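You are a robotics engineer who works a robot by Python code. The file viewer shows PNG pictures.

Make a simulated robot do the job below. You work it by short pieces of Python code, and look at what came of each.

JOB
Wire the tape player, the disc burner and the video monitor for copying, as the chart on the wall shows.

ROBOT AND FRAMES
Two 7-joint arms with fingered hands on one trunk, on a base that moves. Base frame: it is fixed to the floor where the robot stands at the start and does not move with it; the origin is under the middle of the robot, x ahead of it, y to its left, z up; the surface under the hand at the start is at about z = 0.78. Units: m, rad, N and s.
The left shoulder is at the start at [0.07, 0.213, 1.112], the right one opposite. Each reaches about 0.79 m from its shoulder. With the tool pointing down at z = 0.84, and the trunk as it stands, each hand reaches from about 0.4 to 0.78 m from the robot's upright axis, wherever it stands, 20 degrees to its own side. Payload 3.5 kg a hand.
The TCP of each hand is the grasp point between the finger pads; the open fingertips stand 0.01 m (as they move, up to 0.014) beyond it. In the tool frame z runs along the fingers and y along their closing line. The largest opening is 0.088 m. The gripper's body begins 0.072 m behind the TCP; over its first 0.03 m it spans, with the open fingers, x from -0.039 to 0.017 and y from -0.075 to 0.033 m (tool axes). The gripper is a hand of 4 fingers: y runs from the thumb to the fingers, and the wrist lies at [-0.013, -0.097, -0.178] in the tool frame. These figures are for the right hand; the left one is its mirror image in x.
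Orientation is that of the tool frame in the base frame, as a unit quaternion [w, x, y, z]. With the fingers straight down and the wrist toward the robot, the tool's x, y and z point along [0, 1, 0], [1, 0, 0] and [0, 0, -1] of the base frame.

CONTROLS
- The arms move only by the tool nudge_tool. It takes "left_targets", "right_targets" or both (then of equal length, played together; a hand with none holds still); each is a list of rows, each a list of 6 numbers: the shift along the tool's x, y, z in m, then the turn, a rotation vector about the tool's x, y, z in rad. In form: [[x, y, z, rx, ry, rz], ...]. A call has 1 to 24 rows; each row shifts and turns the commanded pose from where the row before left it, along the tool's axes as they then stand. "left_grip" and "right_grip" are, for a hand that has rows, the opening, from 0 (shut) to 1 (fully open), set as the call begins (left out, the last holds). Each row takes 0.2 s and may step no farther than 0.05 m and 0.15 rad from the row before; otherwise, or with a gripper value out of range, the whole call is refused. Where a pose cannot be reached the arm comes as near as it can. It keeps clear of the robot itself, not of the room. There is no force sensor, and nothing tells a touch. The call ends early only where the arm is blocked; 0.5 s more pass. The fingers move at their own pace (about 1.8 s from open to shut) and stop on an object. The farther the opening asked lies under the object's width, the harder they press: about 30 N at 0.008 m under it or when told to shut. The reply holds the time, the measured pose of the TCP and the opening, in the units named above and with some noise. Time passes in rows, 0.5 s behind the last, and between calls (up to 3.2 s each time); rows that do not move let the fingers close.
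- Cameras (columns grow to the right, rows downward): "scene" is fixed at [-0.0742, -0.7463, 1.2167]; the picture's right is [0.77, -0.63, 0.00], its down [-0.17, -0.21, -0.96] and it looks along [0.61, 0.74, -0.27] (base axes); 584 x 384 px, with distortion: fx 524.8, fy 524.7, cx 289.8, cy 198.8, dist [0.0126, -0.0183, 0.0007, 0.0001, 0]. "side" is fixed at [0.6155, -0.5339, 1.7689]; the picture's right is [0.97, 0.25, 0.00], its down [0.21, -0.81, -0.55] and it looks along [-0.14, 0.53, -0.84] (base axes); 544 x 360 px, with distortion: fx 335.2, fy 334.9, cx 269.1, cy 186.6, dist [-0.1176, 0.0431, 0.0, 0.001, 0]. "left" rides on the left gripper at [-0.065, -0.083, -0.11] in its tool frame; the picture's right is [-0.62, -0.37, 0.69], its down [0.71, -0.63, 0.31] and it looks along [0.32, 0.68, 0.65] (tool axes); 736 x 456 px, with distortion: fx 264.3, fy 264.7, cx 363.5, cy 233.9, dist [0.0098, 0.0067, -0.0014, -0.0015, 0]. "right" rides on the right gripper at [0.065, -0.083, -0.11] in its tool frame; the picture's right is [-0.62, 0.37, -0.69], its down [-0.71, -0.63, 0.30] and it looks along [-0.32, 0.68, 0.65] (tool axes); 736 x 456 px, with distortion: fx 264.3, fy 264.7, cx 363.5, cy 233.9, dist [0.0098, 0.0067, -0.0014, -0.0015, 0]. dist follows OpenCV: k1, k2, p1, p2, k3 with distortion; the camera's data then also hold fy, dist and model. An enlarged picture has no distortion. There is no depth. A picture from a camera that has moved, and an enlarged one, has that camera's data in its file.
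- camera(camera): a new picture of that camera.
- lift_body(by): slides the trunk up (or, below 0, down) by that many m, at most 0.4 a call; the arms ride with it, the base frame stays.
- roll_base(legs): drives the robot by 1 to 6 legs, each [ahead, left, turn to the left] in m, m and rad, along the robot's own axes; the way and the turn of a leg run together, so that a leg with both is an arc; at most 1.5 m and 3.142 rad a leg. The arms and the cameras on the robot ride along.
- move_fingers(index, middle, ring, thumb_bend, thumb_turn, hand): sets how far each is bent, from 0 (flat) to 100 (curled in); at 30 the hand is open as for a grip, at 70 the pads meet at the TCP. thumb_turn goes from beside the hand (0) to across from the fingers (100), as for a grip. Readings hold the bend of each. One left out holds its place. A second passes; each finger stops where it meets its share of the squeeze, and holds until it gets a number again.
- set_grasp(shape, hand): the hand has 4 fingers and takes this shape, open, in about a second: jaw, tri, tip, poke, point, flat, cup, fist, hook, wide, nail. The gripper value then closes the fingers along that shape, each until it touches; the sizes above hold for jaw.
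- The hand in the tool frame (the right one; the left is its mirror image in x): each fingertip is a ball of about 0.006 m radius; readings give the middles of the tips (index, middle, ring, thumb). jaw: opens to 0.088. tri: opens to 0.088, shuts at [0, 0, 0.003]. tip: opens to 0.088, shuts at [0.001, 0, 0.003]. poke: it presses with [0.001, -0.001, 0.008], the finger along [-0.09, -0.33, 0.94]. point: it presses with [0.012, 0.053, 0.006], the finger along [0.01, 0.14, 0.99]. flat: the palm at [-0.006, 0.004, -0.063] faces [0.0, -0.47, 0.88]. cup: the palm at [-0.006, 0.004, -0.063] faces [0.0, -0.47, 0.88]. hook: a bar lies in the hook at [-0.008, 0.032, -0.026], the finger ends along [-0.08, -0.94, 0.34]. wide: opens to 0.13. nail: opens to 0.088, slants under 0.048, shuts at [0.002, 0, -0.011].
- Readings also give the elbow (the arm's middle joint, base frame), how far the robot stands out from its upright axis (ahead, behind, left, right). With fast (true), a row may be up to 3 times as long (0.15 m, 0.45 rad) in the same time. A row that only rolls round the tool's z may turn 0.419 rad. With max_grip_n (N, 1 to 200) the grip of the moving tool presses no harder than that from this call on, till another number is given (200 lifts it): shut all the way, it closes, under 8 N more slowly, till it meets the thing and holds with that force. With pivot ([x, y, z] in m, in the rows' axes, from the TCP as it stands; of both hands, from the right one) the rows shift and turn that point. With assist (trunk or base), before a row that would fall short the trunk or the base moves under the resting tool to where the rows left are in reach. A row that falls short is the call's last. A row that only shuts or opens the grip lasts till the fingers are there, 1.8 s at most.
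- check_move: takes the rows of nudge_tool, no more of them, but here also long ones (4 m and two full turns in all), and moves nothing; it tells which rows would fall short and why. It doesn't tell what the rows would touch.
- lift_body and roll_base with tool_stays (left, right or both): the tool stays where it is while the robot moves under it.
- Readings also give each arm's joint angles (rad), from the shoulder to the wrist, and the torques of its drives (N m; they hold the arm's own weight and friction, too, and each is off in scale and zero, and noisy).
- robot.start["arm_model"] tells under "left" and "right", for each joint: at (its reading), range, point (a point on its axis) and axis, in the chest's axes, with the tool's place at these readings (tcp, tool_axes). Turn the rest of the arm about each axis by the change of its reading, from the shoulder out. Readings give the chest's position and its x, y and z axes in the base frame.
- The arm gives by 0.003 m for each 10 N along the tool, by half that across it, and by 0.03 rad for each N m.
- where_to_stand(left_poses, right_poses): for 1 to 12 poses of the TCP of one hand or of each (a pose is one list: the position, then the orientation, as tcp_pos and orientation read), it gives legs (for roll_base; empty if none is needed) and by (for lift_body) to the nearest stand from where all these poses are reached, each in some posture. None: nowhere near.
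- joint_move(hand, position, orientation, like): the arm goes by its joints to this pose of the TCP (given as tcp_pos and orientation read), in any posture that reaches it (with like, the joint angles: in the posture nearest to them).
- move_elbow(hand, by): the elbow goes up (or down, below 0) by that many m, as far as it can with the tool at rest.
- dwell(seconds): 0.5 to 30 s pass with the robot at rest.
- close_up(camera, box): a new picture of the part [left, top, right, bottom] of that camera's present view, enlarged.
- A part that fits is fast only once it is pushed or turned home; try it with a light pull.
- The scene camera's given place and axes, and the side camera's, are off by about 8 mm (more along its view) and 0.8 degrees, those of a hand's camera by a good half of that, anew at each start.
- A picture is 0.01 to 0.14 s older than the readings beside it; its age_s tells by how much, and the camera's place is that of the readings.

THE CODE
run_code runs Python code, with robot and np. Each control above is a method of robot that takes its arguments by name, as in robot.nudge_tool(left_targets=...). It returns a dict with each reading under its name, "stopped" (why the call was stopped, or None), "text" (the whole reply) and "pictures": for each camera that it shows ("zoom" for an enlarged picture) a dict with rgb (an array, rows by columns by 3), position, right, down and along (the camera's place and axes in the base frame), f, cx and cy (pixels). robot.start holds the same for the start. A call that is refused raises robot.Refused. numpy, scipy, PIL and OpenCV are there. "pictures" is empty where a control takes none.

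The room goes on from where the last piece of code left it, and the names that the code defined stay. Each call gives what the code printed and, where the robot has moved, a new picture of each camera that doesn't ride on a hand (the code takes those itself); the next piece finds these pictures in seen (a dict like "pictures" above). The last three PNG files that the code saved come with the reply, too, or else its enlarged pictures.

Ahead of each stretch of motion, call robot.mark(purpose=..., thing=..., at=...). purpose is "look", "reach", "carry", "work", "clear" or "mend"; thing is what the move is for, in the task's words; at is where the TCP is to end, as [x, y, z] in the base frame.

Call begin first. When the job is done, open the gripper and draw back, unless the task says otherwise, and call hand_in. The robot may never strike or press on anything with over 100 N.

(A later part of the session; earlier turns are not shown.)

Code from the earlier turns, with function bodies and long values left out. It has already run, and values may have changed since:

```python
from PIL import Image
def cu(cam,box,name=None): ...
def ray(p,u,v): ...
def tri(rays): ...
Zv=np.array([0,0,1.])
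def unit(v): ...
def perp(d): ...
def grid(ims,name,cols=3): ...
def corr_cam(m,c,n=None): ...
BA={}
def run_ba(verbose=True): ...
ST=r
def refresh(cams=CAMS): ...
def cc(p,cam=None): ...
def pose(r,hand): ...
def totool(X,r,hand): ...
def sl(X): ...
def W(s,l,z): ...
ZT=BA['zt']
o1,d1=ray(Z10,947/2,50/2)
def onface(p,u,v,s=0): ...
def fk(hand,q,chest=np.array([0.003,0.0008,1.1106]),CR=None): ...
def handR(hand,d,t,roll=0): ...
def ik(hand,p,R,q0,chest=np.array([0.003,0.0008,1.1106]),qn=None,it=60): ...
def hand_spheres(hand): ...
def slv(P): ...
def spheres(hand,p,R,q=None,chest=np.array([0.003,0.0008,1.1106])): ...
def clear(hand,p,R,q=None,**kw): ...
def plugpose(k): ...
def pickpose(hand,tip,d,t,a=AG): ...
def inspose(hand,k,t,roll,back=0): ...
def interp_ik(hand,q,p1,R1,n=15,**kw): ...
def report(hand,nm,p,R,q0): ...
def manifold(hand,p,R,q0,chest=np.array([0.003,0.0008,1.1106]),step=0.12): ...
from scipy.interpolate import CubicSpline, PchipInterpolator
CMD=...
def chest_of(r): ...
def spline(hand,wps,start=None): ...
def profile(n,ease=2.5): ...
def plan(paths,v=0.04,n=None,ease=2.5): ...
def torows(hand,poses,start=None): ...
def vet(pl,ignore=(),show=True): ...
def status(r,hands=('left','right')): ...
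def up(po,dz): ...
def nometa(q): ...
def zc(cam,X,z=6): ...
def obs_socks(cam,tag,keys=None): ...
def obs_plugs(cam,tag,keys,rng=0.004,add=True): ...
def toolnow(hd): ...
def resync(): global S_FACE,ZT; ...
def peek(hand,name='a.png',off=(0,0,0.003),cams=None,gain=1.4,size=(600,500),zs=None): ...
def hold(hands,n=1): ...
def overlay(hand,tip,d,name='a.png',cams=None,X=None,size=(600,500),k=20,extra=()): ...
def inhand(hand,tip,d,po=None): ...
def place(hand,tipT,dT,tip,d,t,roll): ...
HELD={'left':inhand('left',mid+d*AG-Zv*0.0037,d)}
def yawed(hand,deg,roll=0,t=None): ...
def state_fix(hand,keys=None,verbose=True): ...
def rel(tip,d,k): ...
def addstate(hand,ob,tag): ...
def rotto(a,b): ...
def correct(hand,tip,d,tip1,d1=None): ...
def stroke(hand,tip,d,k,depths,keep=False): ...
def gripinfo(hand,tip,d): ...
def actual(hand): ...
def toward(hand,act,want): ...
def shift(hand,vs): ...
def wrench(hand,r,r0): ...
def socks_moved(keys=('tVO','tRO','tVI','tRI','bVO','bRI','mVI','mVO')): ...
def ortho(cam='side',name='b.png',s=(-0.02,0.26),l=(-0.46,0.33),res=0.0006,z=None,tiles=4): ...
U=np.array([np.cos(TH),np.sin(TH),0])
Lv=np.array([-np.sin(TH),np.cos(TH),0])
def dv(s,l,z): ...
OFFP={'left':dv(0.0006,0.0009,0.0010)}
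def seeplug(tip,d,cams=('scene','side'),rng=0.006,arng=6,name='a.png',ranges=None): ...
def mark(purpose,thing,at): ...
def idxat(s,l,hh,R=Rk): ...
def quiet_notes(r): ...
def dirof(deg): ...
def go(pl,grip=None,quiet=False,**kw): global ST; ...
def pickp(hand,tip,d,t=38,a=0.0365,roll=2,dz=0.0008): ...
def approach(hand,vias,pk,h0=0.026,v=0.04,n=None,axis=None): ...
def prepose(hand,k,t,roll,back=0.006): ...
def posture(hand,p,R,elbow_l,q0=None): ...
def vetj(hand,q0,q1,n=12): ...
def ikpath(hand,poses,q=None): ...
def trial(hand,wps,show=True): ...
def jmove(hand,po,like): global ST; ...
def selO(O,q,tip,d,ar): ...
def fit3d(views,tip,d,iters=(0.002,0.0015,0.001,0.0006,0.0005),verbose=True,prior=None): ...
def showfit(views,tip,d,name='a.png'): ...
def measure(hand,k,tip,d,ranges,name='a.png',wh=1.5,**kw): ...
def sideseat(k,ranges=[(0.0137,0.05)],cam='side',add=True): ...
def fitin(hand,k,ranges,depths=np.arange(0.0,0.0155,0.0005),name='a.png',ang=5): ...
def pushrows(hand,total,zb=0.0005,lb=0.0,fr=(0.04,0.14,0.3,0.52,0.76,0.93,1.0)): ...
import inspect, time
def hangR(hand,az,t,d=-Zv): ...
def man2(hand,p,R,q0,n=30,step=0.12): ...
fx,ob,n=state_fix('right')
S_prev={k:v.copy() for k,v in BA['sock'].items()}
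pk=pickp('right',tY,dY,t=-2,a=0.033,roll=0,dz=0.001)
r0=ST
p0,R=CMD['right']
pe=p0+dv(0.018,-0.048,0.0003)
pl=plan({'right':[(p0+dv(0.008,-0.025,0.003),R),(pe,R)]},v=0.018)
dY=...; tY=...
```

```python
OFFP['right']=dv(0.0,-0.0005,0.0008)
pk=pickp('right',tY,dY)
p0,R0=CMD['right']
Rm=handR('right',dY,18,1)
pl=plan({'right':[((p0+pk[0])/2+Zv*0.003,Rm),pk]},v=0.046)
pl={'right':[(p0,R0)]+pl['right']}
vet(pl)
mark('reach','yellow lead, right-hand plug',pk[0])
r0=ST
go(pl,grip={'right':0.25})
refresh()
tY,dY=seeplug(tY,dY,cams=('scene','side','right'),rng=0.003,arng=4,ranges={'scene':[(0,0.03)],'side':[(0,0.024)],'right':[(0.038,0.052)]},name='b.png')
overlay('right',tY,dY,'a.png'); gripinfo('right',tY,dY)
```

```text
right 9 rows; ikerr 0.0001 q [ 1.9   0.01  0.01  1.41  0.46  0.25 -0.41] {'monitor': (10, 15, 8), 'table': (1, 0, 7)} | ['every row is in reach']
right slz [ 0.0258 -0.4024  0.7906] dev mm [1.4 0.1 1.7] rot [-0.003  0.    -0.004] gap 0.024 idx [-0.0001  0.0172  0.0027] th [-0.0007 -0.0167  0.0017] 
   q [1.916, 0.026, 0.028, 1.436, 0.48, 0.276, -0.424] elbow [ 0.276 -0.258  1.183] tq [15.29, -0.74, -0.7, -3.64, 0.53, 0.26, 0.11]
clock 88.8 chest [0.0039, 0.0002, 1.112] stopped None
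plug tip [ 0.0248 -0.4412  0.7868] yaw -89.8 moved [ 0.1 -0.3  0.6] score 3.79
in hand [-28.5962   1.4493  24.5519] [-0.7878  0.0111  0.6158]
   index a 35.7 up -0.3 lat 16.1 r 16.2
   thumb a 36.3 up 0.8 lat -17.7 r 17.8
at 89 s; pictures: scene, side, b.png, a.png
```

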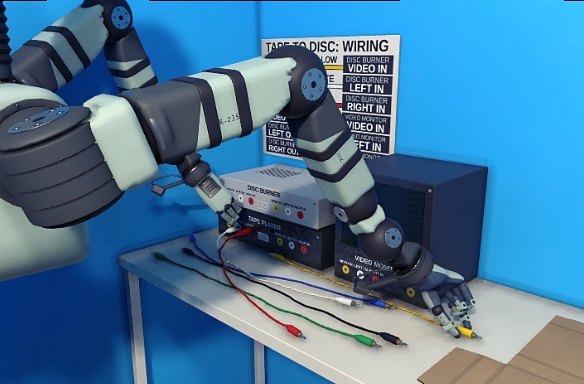

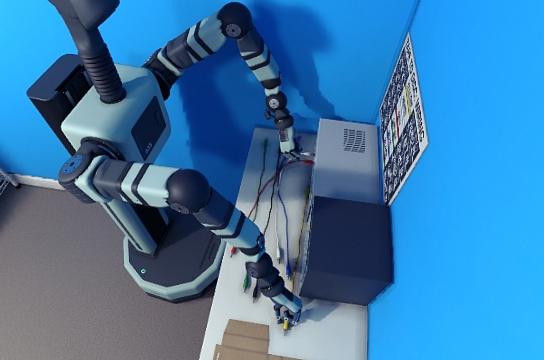

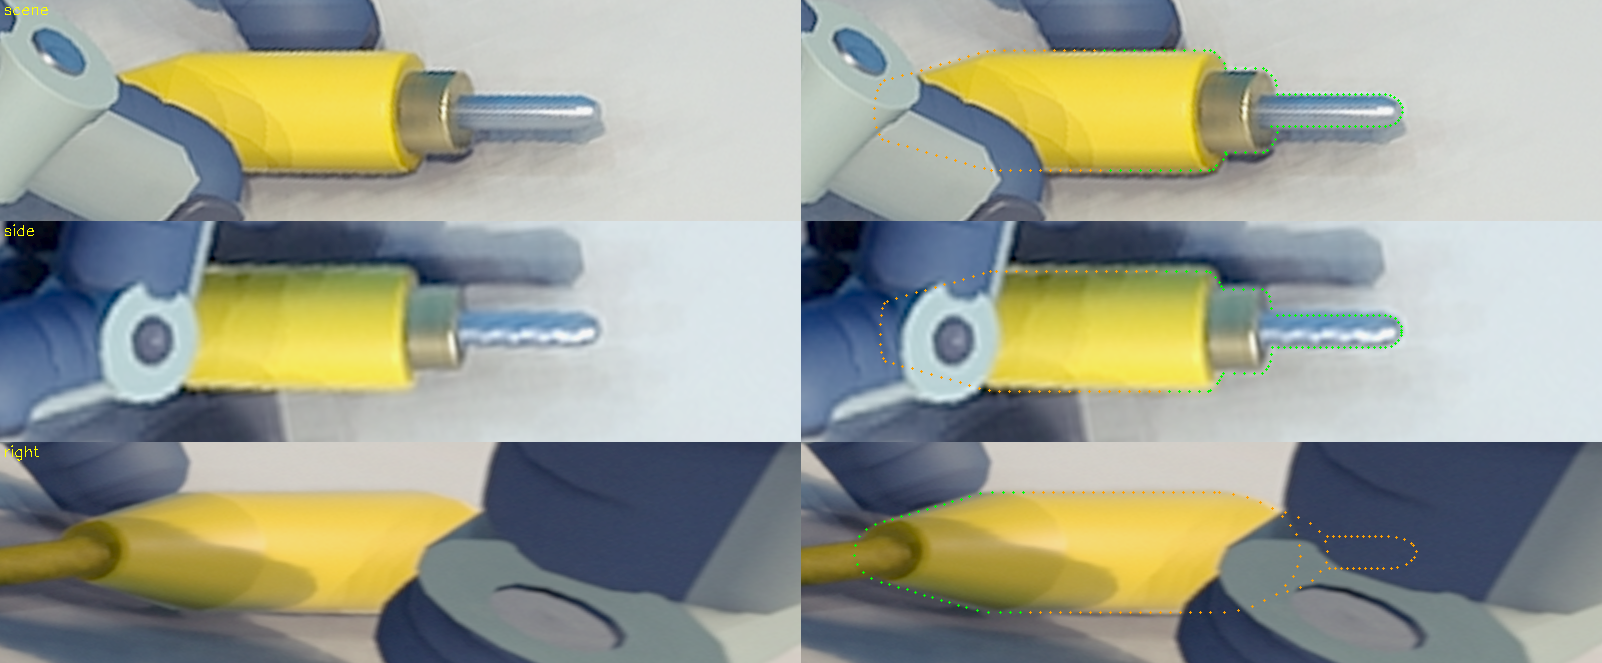

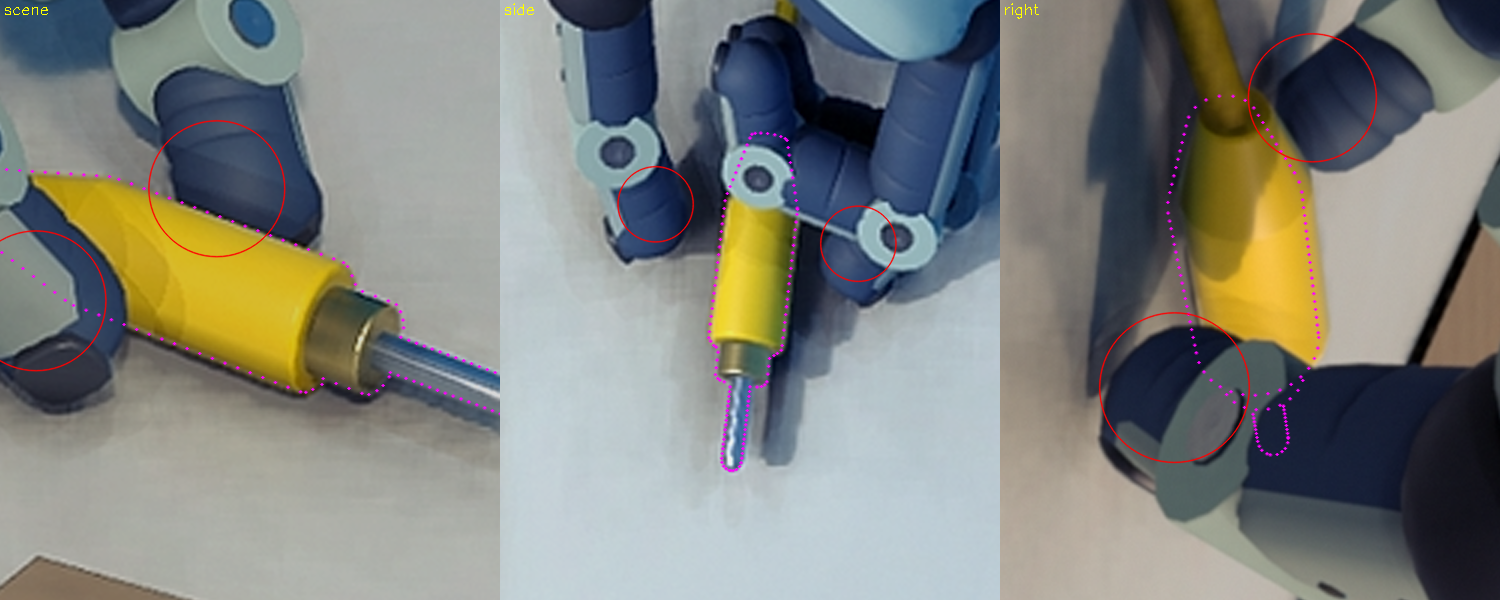

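```python
go(shift('right',[dv(-0.0005,0,0)]),grip={'right':0.0},max_grip_n=6)
refresh()
tY,dY=seeplug(tY,dY,cams=('scene','side','right'),rng=0.003,arng=6,ranges={'scene':[(0,0.026)],'side':[(0,0.024)],'right':[(0.04,0.052)]},name='b.png')
HY=gripinfo('right',tY,dY)
cu('scene',[280,25,410,175],'a.png')
o=ortho('side','c.png')
```

```text
right slz [ 0.0251 -0.402   0.7895] dev mm [1.2 0.5 0.6] rot [-0.003  0.    -0.004] gap 0.004 idx [0.0014 0.0082 0.0042] th [ 0.0005 -0.0107  0.0016] 
   q [1.916, 0.026, 0.03, 1.435, 0.48, 0.274, -0.424] elbow [ 0.276 -0.256  1.185] tq [14.09, -0.55, -0.41, -2.84, 0.29, -0.03, 0.01]
clock 90.3 chest [0.0037, 0.0004, 1.112] stopped None
plug tip [ 0.0277 -0.4409  0.7868] yaw -90.1 moved [-0.3 -2.8 -0.3] score 3.88
in hand [-28.1429  -1.6732  25.0334] [-0.7875  0.0052  0.6163]
   index a 36.1 up -1.8 lat 10.1 r 10.2
   thumb a 37.0 up 0.8 lat -8.8 r 8.9
at 90 s; pictures: scene, side, b.png, a.png, c.png
```

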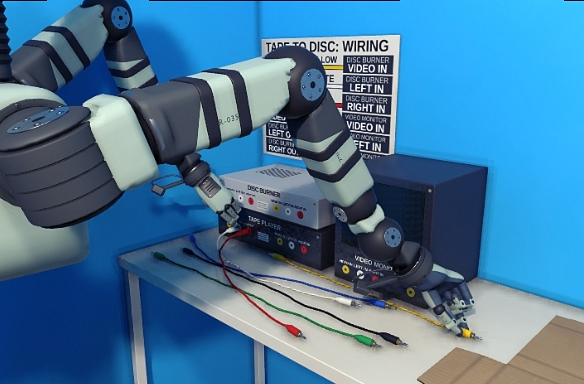

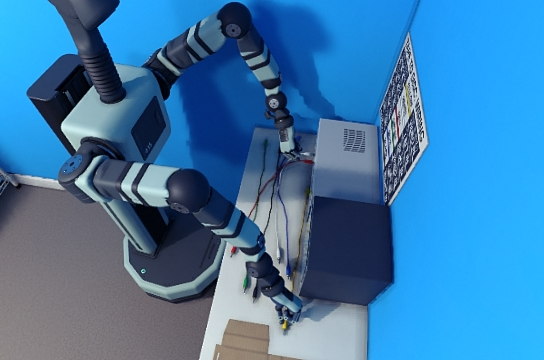

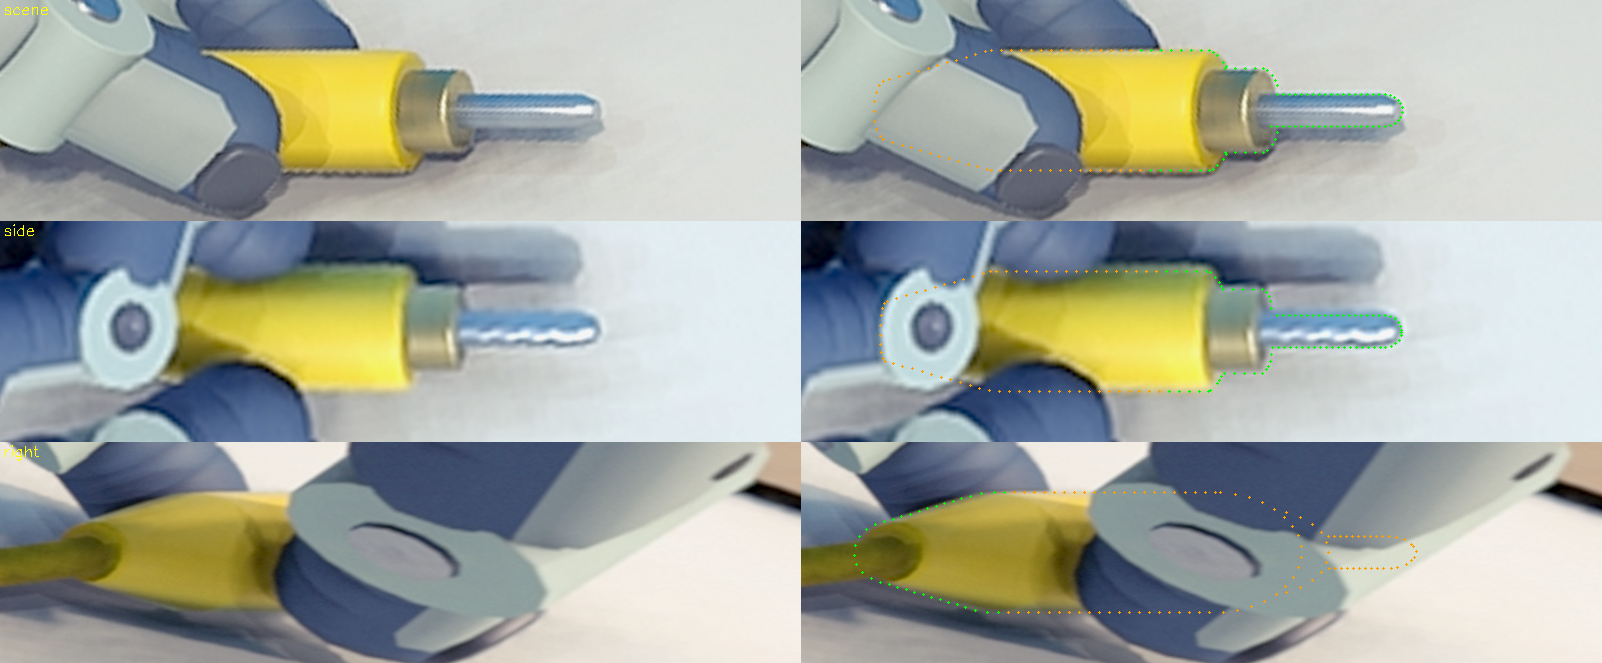

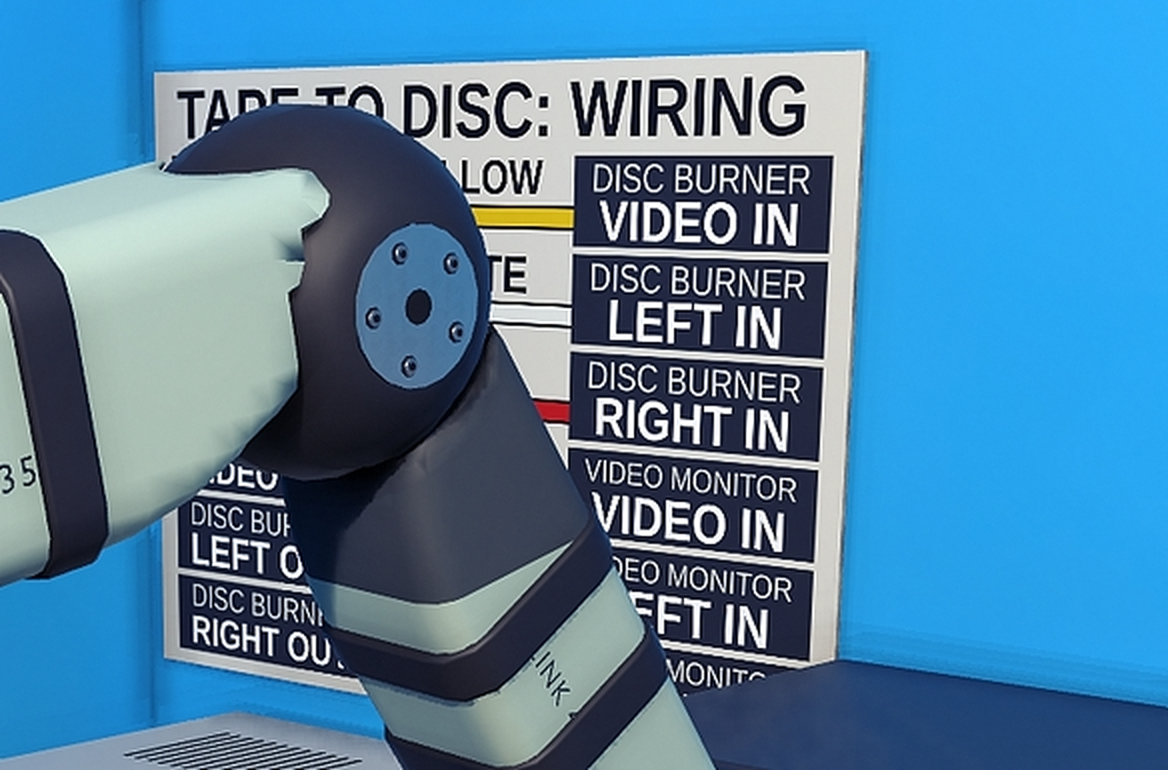

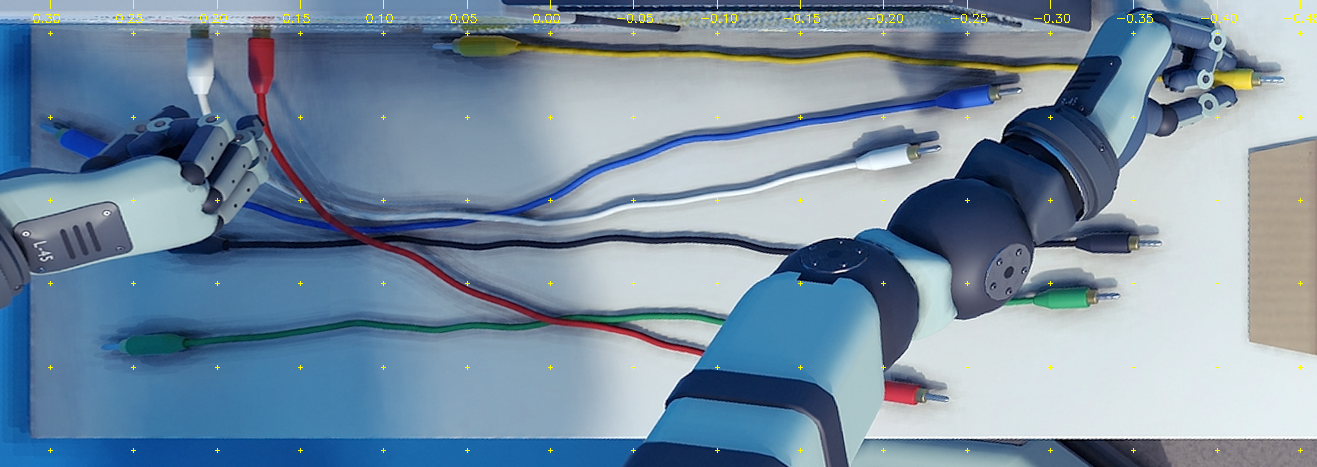

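```python
HELD['right']=(np.array([-0.0278,-0.0015,0.0255]),unit([-0.7875,0.005,0.6163]))
p0,R0=CMD['right']
def Rr(yaw,pitch=0,roll=2,t=38): return handR('right',dirof(yaw)*np.cos(np.radians(pitch))+Zv*np.sin(np.radians(pitch)),t,roll)
for yaw,pit in [(-30,0),(-30,20),(-50,20),(-10,25)]:
    wps=[(p0+dv(0.002,-0.002,0.03),R0),(W(0.045,-0.405,ZT+0.12),Rr(-86,pit*.2)),(W(0.075,-0.36,ZT+0.22),Rr(-90+(yaw+90)*.25,pit*.45)),(W(0.075,-0.24,ZT+0.35),Rr(-90+(yaw+90)*.6,pit*.75)),(W(0.055,-0.115,ZT+0.445),Rr(-90+(yaw+90)*.9,pit*.95)),(W(0.045,-0.058,ZT+0.475),Rr(yaw,pit))]
    pl=plan({'right':wps},v=0.036,ease=4); print(yaw,pit); vet(pl)
    q=ikpath('right',pl['right']); print('   elbow',sl(fk('right',q,chest_of(ST))[2][3]).round(3))
```

```text
-30 0
right 21 rows; ikerr 0.0001 q [ 2.85 -0.04  0.59  1.32  0.23 -0.66 -1.1 ] {'monitor': (10, 15, 0), 'table': (6, 0, 0)} | ['every row is in reach']
   elbow [ 0.447 -0.203  1.387]
-30 20
right 21 rows; ikerr 0.0001 q [ 2.91 -0.01  0.73  1.58  0.46 -0.22 -1.29] {'monitor': (10, 15, 0), 'table': (6, 0, 0)} | ['every row is in reach']
   elbow [ 0.468 -0.205  1.394]
-50 20
right 21 rows; ikerr 0.0001 q [ 2.93 -0.31  0.65  1.39  0.66 -0.4  -1.02] {'monitor': (10, 15, 0), 'table': (6, 0, 0)} | ['every row is in reach']
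   elbow [ 0.467 -0.123  1.377]
-10 25
right 21 rows; ikerr 0.0001 q [ 2.86  0.22  0.72  1.7   0.19 -0.14 -1.63] {'monitor': (10, 15, 0), 'table': (6, 0, 0)} | ['every row is in reach']
   elbow [ 0.46  -0.277  1.386]
at 90 s; pictures: scene, side
```

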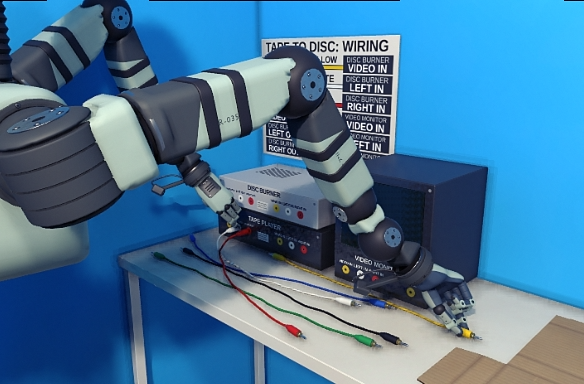

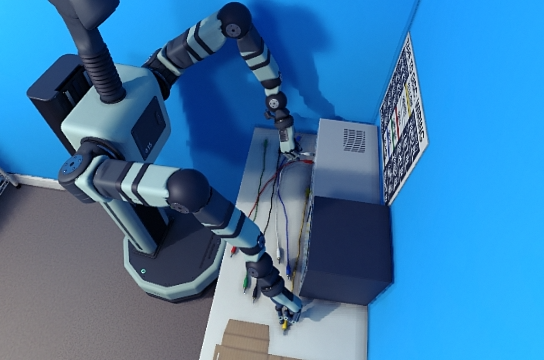

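```python
yaw,pit=-25,10
wps=[(p0+dv(0.002,-0.002,0.03),R0),(W(0.045,-0.405,ZT+0.12),Rr(-86,pit*.2)),(W(0.075,-0.35,ZT+0.215),Rr(-90+(yaw+90)*.25,pit*.45)),(W(0.07,-0.215,ZT+0.335),Rr(-90+(yaw+90)*.6,pit*.75)),(W(0.048,-0.085,ZT+0.42),Rr(-90+(yaw+90)*.9,pit*.95)),(W(0.038,-0.038,ZT+0.462),Rr(yaw,pit))]
pl=plan({'right':wps},v=0.034,ease=4.5); vet(pl)
mark('carry','yellow lead, lifted so that its other plug hangs free',wps[-1][0])
go(pl,max_grip_n=10)
refresh()
X=W(0.07,-0.02,ZT+0.03)
Image.fromarray(zc('scene',X,3)['rgb']).save('a.png'); Image.fromarray(zc('side',X,3)['rgb']).save('b.png')
peek('right','c.png')
```

```text
right 23 rows; ikerr 0.0001 q [ 2.87 -0.06  0.61  1.46  0.21 -0.43 -1.19] {'monitor': (10, 15, 0), 'table': (5, 0, 0)} | ['every row is in reach']
right slz [ 0.0388 -0.0362  1.2436] dev mm [0.8 1.8 0.8] rot [-0.005 -0.003 -0.001] gap 0.0048 idx [0.0014 0.0082 0.0042] th [ 0.0011 -0.0107  0.0022] 
   q [2.913, -0.096, 0.552, 1.473, 0.133, -0.435, -1.134] elbow [ 0.464 -0.187  1.392] tq [9.11, 4.53, -0.34, -6.19, -0.13, 0.55, -0.03]
clock 96.0 chest [0.003, 0.0005, 1.111] stopped None
at 99 s; pictures: scene, side, a.png, b.png, c.png
```

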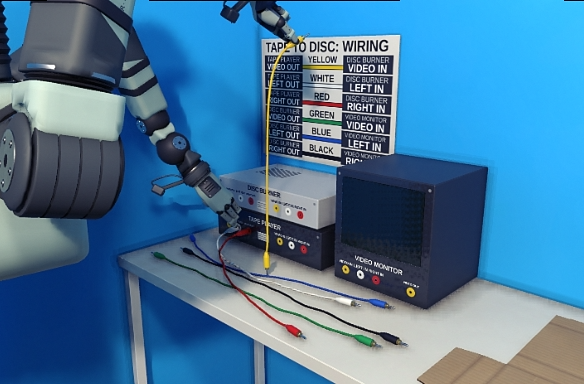

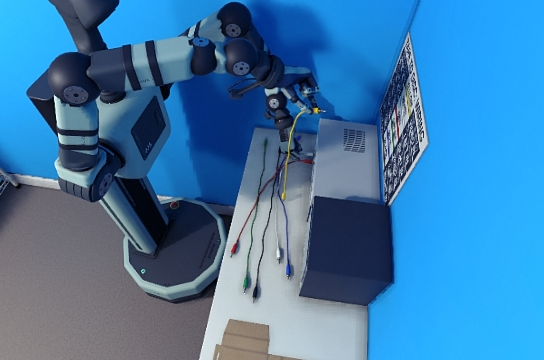

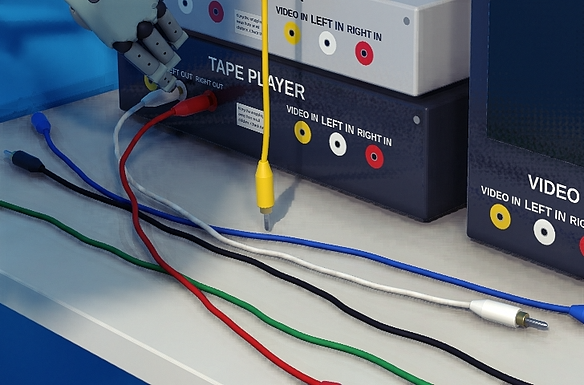

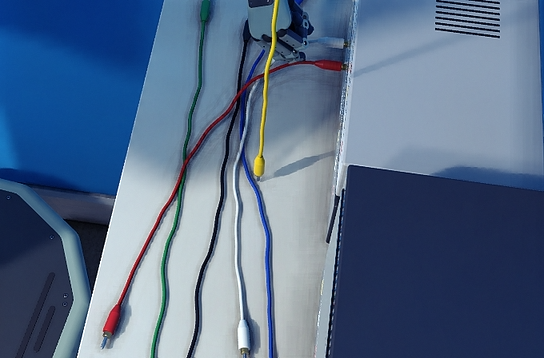

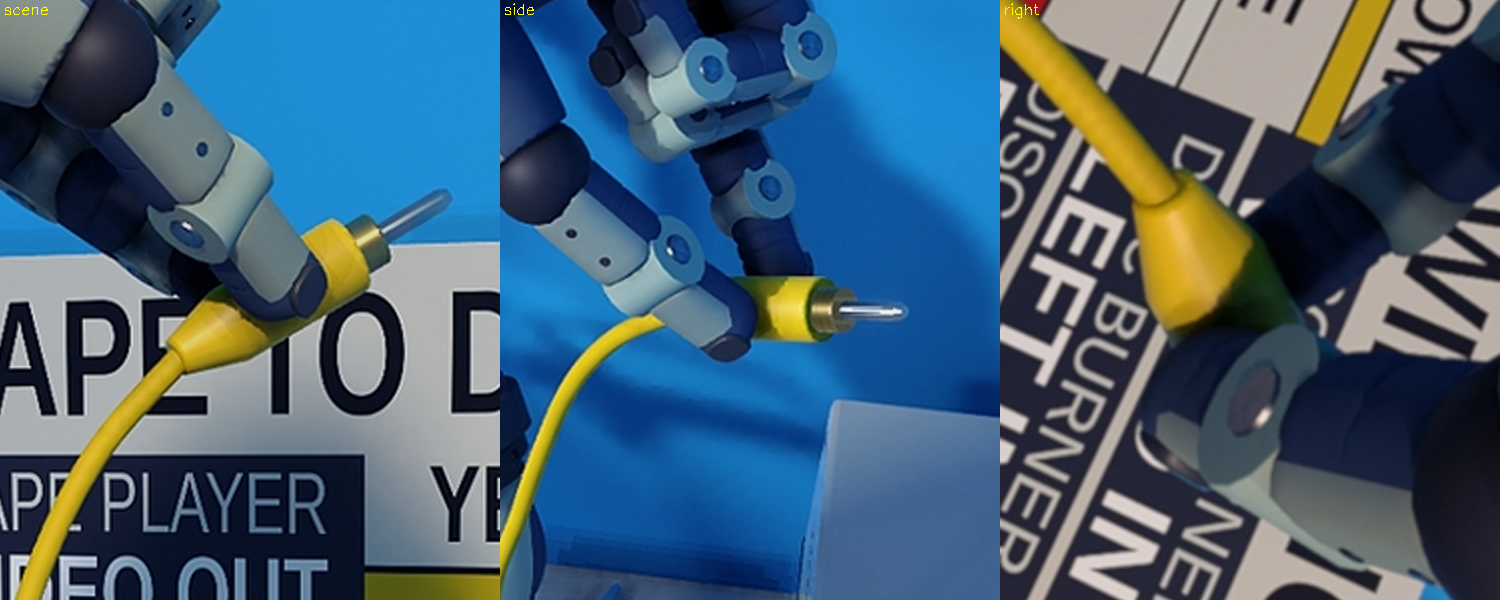

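```python
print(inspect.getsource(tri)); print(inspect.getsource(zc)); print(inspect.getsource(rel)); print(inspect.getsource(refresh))
def yellow_pts(q):
    im=q['rgb'].astype(float); m=(im[...,0]>1.8*im[...,2])&(im[...,1]>1.6*im[...,2])&(im[...,1]>60)
    return m
qs=zc('scene',X,3); qd=zc('side',X,3)
o1,d1=qs['position'],ray(qs,(268,229)); 
print(d1)
```

```text
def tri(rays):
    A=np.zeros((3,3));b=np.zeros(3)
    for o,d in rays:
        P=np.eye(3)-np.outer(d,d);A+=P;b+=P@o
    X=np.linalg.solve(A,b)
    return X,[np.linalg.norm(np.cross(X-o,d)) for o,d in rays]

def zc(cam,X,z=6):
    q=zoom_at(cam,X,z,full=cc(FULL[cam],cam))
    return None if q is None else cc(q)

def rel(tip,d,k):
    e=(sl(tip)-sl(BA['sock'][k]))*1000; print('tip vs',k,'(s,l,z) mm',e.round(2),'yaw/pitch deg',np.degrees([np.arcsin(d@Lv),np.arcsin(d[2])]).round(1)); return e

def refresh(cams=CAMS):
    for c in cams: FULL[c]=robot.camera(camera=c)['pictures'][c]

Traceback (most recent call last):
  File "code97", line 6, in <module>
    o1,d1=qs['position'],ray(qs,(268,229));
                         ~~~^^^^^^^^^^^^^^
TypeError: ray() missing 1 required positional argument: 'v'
at 99 s; pictures: 1630_zoom.png, 1631_zoom.png
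```

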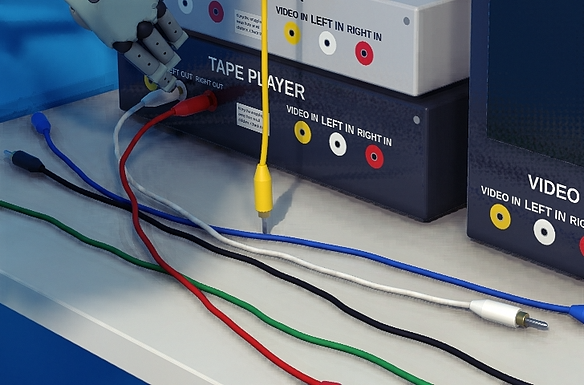

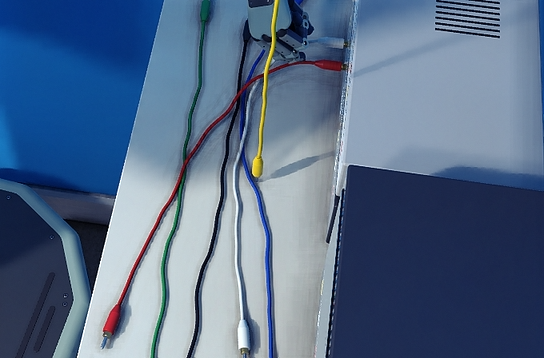

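```python
def ry(q,u,v):
    r_=ray(q,u,v); return r_ if isinstance(r_,tuple) else (q['position'],r_)
A_,e=tri([ry(qs,264,234),ry(qd,257,179)]); B_,e2=tri([ry(qs,263,165),ry(qd,259,156)])
print(sl(A_),e,sl(B_),e2,np.linalg.norm(A_-B_))
tH,dH=A_,unit(A_-B_)
for i in range(3):
    tH,dH=measure('left',None,tH,dH,{'scene':[(0,0.052)],'side':[(0.015,0.052)]})
    print(sl(tH),dH@U,dH@Lv, 'h %.4f'%(tH[2]-ZT))
```

```text
[ 0.0855 -0.0071  0.7817] [np.float64(0.0009531362461386616), np.float64(0.0009531362461388458)] [ 0.0855 -0.0072  0.8323] [np.float64(0.0009545502421667484), np.float64(0.000954550242166675)] 0.050593699331831575
fit [('scene', 383, 401, 0.13), ('side', 235, 241, 0.17)] sd [0.05 0.07 0.04 0.06 0.05]
[ 0.0858 -0.0094  0.7819] 0.011613652458906729 -0.012032472255521322 h 0.0011
fit [('scene', 378, 402, 0.13), ('side', 234, 241, 0.18)] sd [0.06 0.08 0.04 0.06 0.05]
[ 0.0861 -0.0095  0.7819] 0.0051578536154975605 -0.014364921964839766 h 0.0011
fit [('scene', 378, 402, 0.13), ('side', 234, 241, 0.18)] sd [0.06 0.08 0.04 0.06 0.05]
[ 0.0861 -0.0094  0.7818] 0.004374591315785808 -0.01464804783585975 h 0.0010
at 99 s; pictures: a.png
```

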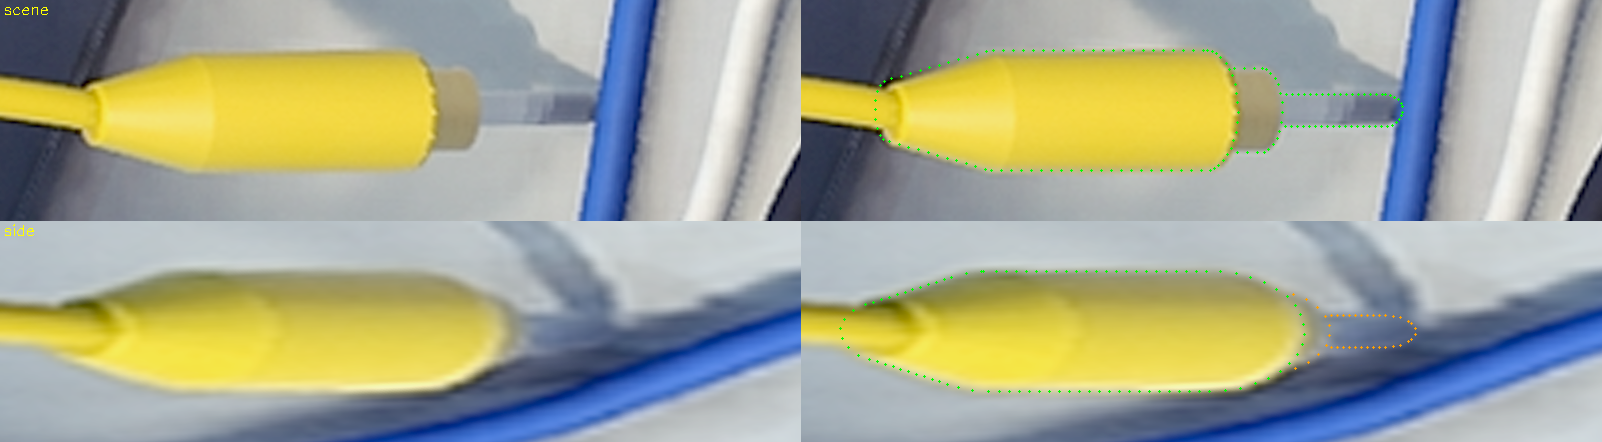

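```python
ch=chest_of(ST); q0=np.array(ST['left_joint angles'])
def heldfor(hand,t,a=0.0375,below=0.0012):
    R=handR(hand,U,t,0); G=-U*a-Zv*below; p=G-R@np.array([0,0,0.0027]); return R.T@(-p),R.T@U
for t in (28,33,38):
  for roll in (16,20,24):
    p,R=place('left',*heldfor('left',t),BA['sock']['tVO']+U*0.014,U,t,roll)
    out=[]
    for el in (0.10,0.16,0.22):
        q=posture('left',p,R,el); c=clear('left',p,R,q,chest=ch); out.append((round(sl(fk('left',q,ch)[2][3])[1],3),c['wallL'],q[[1,4,6]].round(2).tolist()))
    print(t,roll,out,c['tape'],c['burner'])
```

```text
28 16 [(np.float64(0.11), (-5, 22), [-0.31, -1.45, -1.34]), (np.float64(0.161), (-16, 22), [-0.11, -1.05, -1.55]), (np.float64(0.22), (-17, 22), [0.12, -0.71, -1.74])] (7, 9) (12, 10)
28 20 [(np.float64(0.1), (10, 22), [-0.34, -1.33, -1.35]), (np.float64(0.158), (1, 22), [-0.11, -0.91, -1.58]), (np.float64(0.221), (1, 22), [0.13, -0.56, -1.78])] (7, 9) (13, 10)
28 24 [(np.float64(0.099), (24, 22), [-0.34, -1.14, -1.39]), (np.float64(0.161), (18, 22), [-0.09, -0.74, -1.62]), (np.float64(0.218), (18, 22), [0.12, -0.43, -1.8])] (7, 9) (13, 10)
33 16 [(np.float64(0.106), (-7, 22), [-0.32, -1.45, -1.45]), (np.float64(0.159), (-18, 22), [-0.12, -1.07, -1.65]), (np.float64(0.222), (-20, 22), [0.12, -0.74, -1.83])] (10, 9) (15, 9)
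33 20 [(np.float64(0.099), (7, 22), [-0.34, -1.3, -1.47]), (np.float64(0.161), (-2, 22), [-0.1, -0.91, -1.68]), (np.float64(0.219), (-3, 22), [0.12, -0.61, -1.86])] (10, 9) (16, 10)
33 24 [(np.float64(0.1), (21, 22), [-0.33, -1.11, -1.51]), (np.float64(0.16), (15, 22), [-0.1, -0.76, -1.71]), (np.float64(0.221), (14, 22), [0.13, -0.45, -1.89])] (10, 9) (16, 10)
38 16 [(np.float64(0.105), (-11, 22), [-0.32, -1.46, -1.57]), (np.float64(0.158), (-21, 22), [-0.12, -1.1, -1.75]), (np.float64(0.22), (-24, 22), [0.11, -0.79, -1.92])] (14, 9) (18, 9)
38 20 [(np.float64(0.101), (3, 22), [-0.33, -1.29, -1.59]), (np.float64(0.161), (-6, 22), [-0.1, -0.93, -1.79]), (np.float64(0.218), (-8, 22), [0.11, -0.66, -1.94])] (14, 9) (20, 10)
38 24 [(np.float64(0.101), (17, 22), [-0.33, -1.11, -1.62]), (np.float64(0.162), (11, 22), [-0.09, -0.78, -1.81]), (np.float64(0.221), (9, 22), [0.13, -0.51, -1.97])] (14, 9) (20, 10)
at 99 s; pictures: none, as the robot has not moved
```

```python
def hangpick(hand,tip,d,az,t,a=0.0375,below=0.0012):
    R=hangR(hand,az,t,d); e=-(R[:,2]-d*(R[:,2]@d)); e=unit(e)
    G=tip-d*a-e*below; return (G-R@np.array([0,0,0.0027]),R),e
HELD['left']=heldfor('left',33)
for az in (0,15):
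    hp,e=hangpick('left',tH,dH,az,33)
    pre=(hp[0]+e*0.028+Zv*0.014,hp[1])
    for el in (0.16,0.2):
        q1=posture('left',*pre,el); print('az',az,'el',el); vetj('left',q0,q1)
        p,R=prepose('left','tVO',33,23)
        q2,_=interp_ik('left',q1,*hp,chest=ch); q3,_=interp_ik('left',q2,p,R,n=30,chest=ch); print('  at tVO',q3.round(2),sl(fk('left',q3,ch)[2][3]).round(3))
```

```text
az 0 el 0.16
q1 [ 1.84 -0.08 -0.37  1.82 -1.32  0.71  0.11] {'tape': (39, 9, np.float64(0.42)), 'burner': (39, 9, np.float64(0.33)), 'wallL': (32, 22, np.float64(0.0)), 'table': (32, 1, np.float64(0.58))}
[[  0.057   0.143   0.859   5.115]
 [  0.063   0.123   0.844  -2.758]
 [  0.069   0.101   0.833 -15.062]
 [  0.076   0.078   0.826 -30.797]
 [  0.081   0.055   0.825 -49.046]
 [  0.085   0.035   0.828 -69.107]
 [  0.086   0.02    0.834 -89.146]]
  at tVO [ 1.82 -0.39 -1.05  1.75 -1.25  0.38 -1.53] [0.246 0.084 1.166]
az 0 el 0.2
q1 [ 1.88  0.08 -0.2   1.85 -1.16  0.61  0.02] {'tape': (42, 9, np.float64(0.42)), 'burner': (42, 9, np.float64(0.42)), 'wallL': (32, 22, np.float64(0.0)), 'table': (33, 1, np.float64(0.58))}
[[  0.057   0.143   0.859   5.115]
 [  0.065   0.12    0.844  -3.218]
 [  0.073   0.097   0.833 -15.901]
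 [  0.08    0.073   0.827 -31.8  ]
 [  0.085   0.05    0.826 -49.961]
 [  0.087   0.032   0.829 -69.684]
 [  0.086   0.02    0.834 -89.146]]
  at tVO [ 1.92 -0.32 -0.88  1.77 -1.11  0.3  -1.59] [0.246 0.102 1.193]
az 15 el 0.16
q1 [ 1.91 -0.07 -0.19  2.02 -1.11  0.99  0.16] {'wallL': (32, 22, np.float64(0.0)), 'table': (33, 1, np.float64(0.58))}
[[  0.057   0.143   0.859   5.115]
 [  0.066   0.119   0.844  -2.227]
 [  0.075   0.093   0.833 -14.453]
 [  0.084   0.067   0.827 -30.437]
 [  0.09    0.044   0.827 -49.04 ]
 [  0.093   0.028   0.83  -69.339]
 [  0.094   0.019   0.834 -89.146]]
  at tVO [ 1.85 -0.37 -0.99  1.75 -1.21  0.36 -1.55] [0.246 0.09  1.175]
az 15 el 0.2
q1 [ 1.91  0.08 -0.07  2.03 -1.02  0.94  0.06] {'wallL': (32, 22, np.float64(0.0)), 'table': (33, 1, np.float64(0.58))}
[[  0.057   0.143   0.859   5.115]
 [  0.067   0.117   0.844  -2.417]
 [  0.077   0.09    0.833 -14.851]
 [  0.086   0.064   0.827 -30.941]
 [  0.092   0.042   0.827 -49.51 ]
 [  0.094   0.026   0.83  -69.635]
 [  0.094   0.019   0.834 -89.146]]
  at tVO [ 1.94 -0.31 -0.85  1.77 -1.09  0.29 -1.6 ] [0.246 0.106 1.197]
at 99 s; pictures: none, as the robot has not moved
```

```python
OBST={}
def addplug(k):
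    S=BA['sock'][k]; a=np.arange(0.006,0.038,0.002); OBST[k]=(S-a[:,None]*U,np.interp(a,[0,0.027,0.038],[0.006,0.006,0.003]))
def addcable(nm,pts):
    P=np.array([W(s,l,ZT+h) for s,l,h in pts]); k=np.r_[0,np.cumsum(np.linalg.norm(np.diff(P,axis=0),axis=1))]
    Q=PchipInterpolator(k,P)(np.arange(0,k[-1],0.003)); OBST[nm]=(Q,np.full(len(Q),0.002))
addplug('tLO'); addplug('tRO')
addcable('red',[(0.038,.144,.04),(0.07,.14,.034),(0.1,.125,.02),(0.13,.095,.007),(0.16,0.03,0.004)])
addcable('white',[(0.038,.18,.04),(0.07,.173,.032),(0.095,.145,.015),(0.11,.095,.005),(0.11,0.0,0.004)])
_clear0=clear
def clear(hand,p,R,q=None,**kw):
    out=_clear0(hand,p,R,q,**kw); P,r=spheres(hand,p,R,q,**kw)
    for k,(Q,rq) in OBST.items():
        ds=(np.linalg.norm(P[:,None]-Q[None],axis=2)-rq[None]).min(1)-r; out[k]=(round(ds.min()*1000),int(ds.argmin()))
    return out
hp,e=hangpick('left',tH,dH,12,33)
pre=(hp[0]+e*0.027+Zv*0.018,hp[1])
q1=posture('left',*pre,0.21); vetj('left',q0,q1)
print(clear('left',*hp,q1,chest=ch))
```

```text
q1 [ 1.92  0.11 -0.07  2.01 -1.03  0.86  0.03] {'wallL': (32, 22, np.float64(0.0)), 'table': (35, 1, np.float64(0.58)), 'tLO': (38, 1, np.float64(0.0)), 'tRO': (28, 1, np.float64(0.08)), 'red': (18, 1, np.float64(0.17)), 'white': (28, 1, np.float64(0.58))}
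[[  0.057   0.143   0.859   5.115]
 [  0.067   0.117   0.844  -2.639]
 [  0.078   0.091   0.834 -15.163]
 [  0.086   0.065   0.829 -31.219]
 [  0.092   0.043   0.829 -49.683]
 [  0.094   0.027   0.833 -69.688]
 [  0.092   0.019   0.838 -89.146]]
{'tape': (51, 3), 'burner': (58, 3), 'monitor': (122, 0), 'wallL': (51, 27), 'wallB': (259, 3), 'table': (28, 9), 'tLO': (106, 16), 'tRO': (73, 13), 'red': (44, 17), 'white': (27, 10)}
at 99 s; pictures: none, as the robot has not moved
```

```python
mark('reach','yellow lead, hanging plug',hp[0])
jmove('left',pre,q1)
refresh()
tH,dH=measure('left',None,tH,dH,{'scene':[(0,0.052)],'side':[(0.015,0.052)],'left':[(0,0.052)]},name='b.png')
print(sl(tH),dH@U,dH@Lv, 'h %.4f'%(tH[2]-ZT))
overlay('left',tH,dH,'a.png',k=12); gripinfo('left',tH,dH)
peek('right','c.png')
```

```text
left slz [0.0915 0.0187 0.8387] dev mm [-0.6  0.1  0.4] rot [-0.004  0.003  0.005] gap 0.0229 idx [-0.0003  0.017   0.0028] th [-0.0001 -0.0191  0.0033] 
   q [1.915, 0.108, -0.068, 2.021, -1.04, 0.867, 0.016] elbow [0.226 0.207 1.184] tq [14.94, 0.08, -0.18, 0.71, -1.13, 0.25, -0.06]
clock 102.0 chest [0.0036, 0.0008, 1.1137] stopped None
state fix left ['bLO', 'bRO', 'bVI', 'bLI', 'bRI', 'tVO', 'tLI', 'tRI', 'mVI', 'mLI', 'mRI', 'mVO'] [-0.3 -1.9  0.  -0.9  0.   0.3] res [-0.1  0.   0.2  0.  -0.1  0.1 -0.3 -0.1  0.3  0.1 -0.   0.1  0.1 -0.1 -0.  -0.1  0.4 -0.   0.3 -0.1 -0.3  0.1 -0.2 -0. ]
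fit [('scene', 249, 395, 0.14), ('side', 236, 243, 0.15), ('left', 180, 356, 0.18)] sd [0.04 0.06 0.03 0.05 0.04]
[ 0.0867 -0.01    0.7807] 0.020411180322525764 0.04902677322566232 h -0.0000
in hand [35.1462 -0.7597 54.6771] [0.8692 0.0312 0.4934]
   index a 55.9 up 27.6 lat -19.5 r 33.8
   thumb a 56.6 up 27.3 lat 16.6 r 31.9
at 103 s; pictures: scene, side, b.png, a.png, c.png
```

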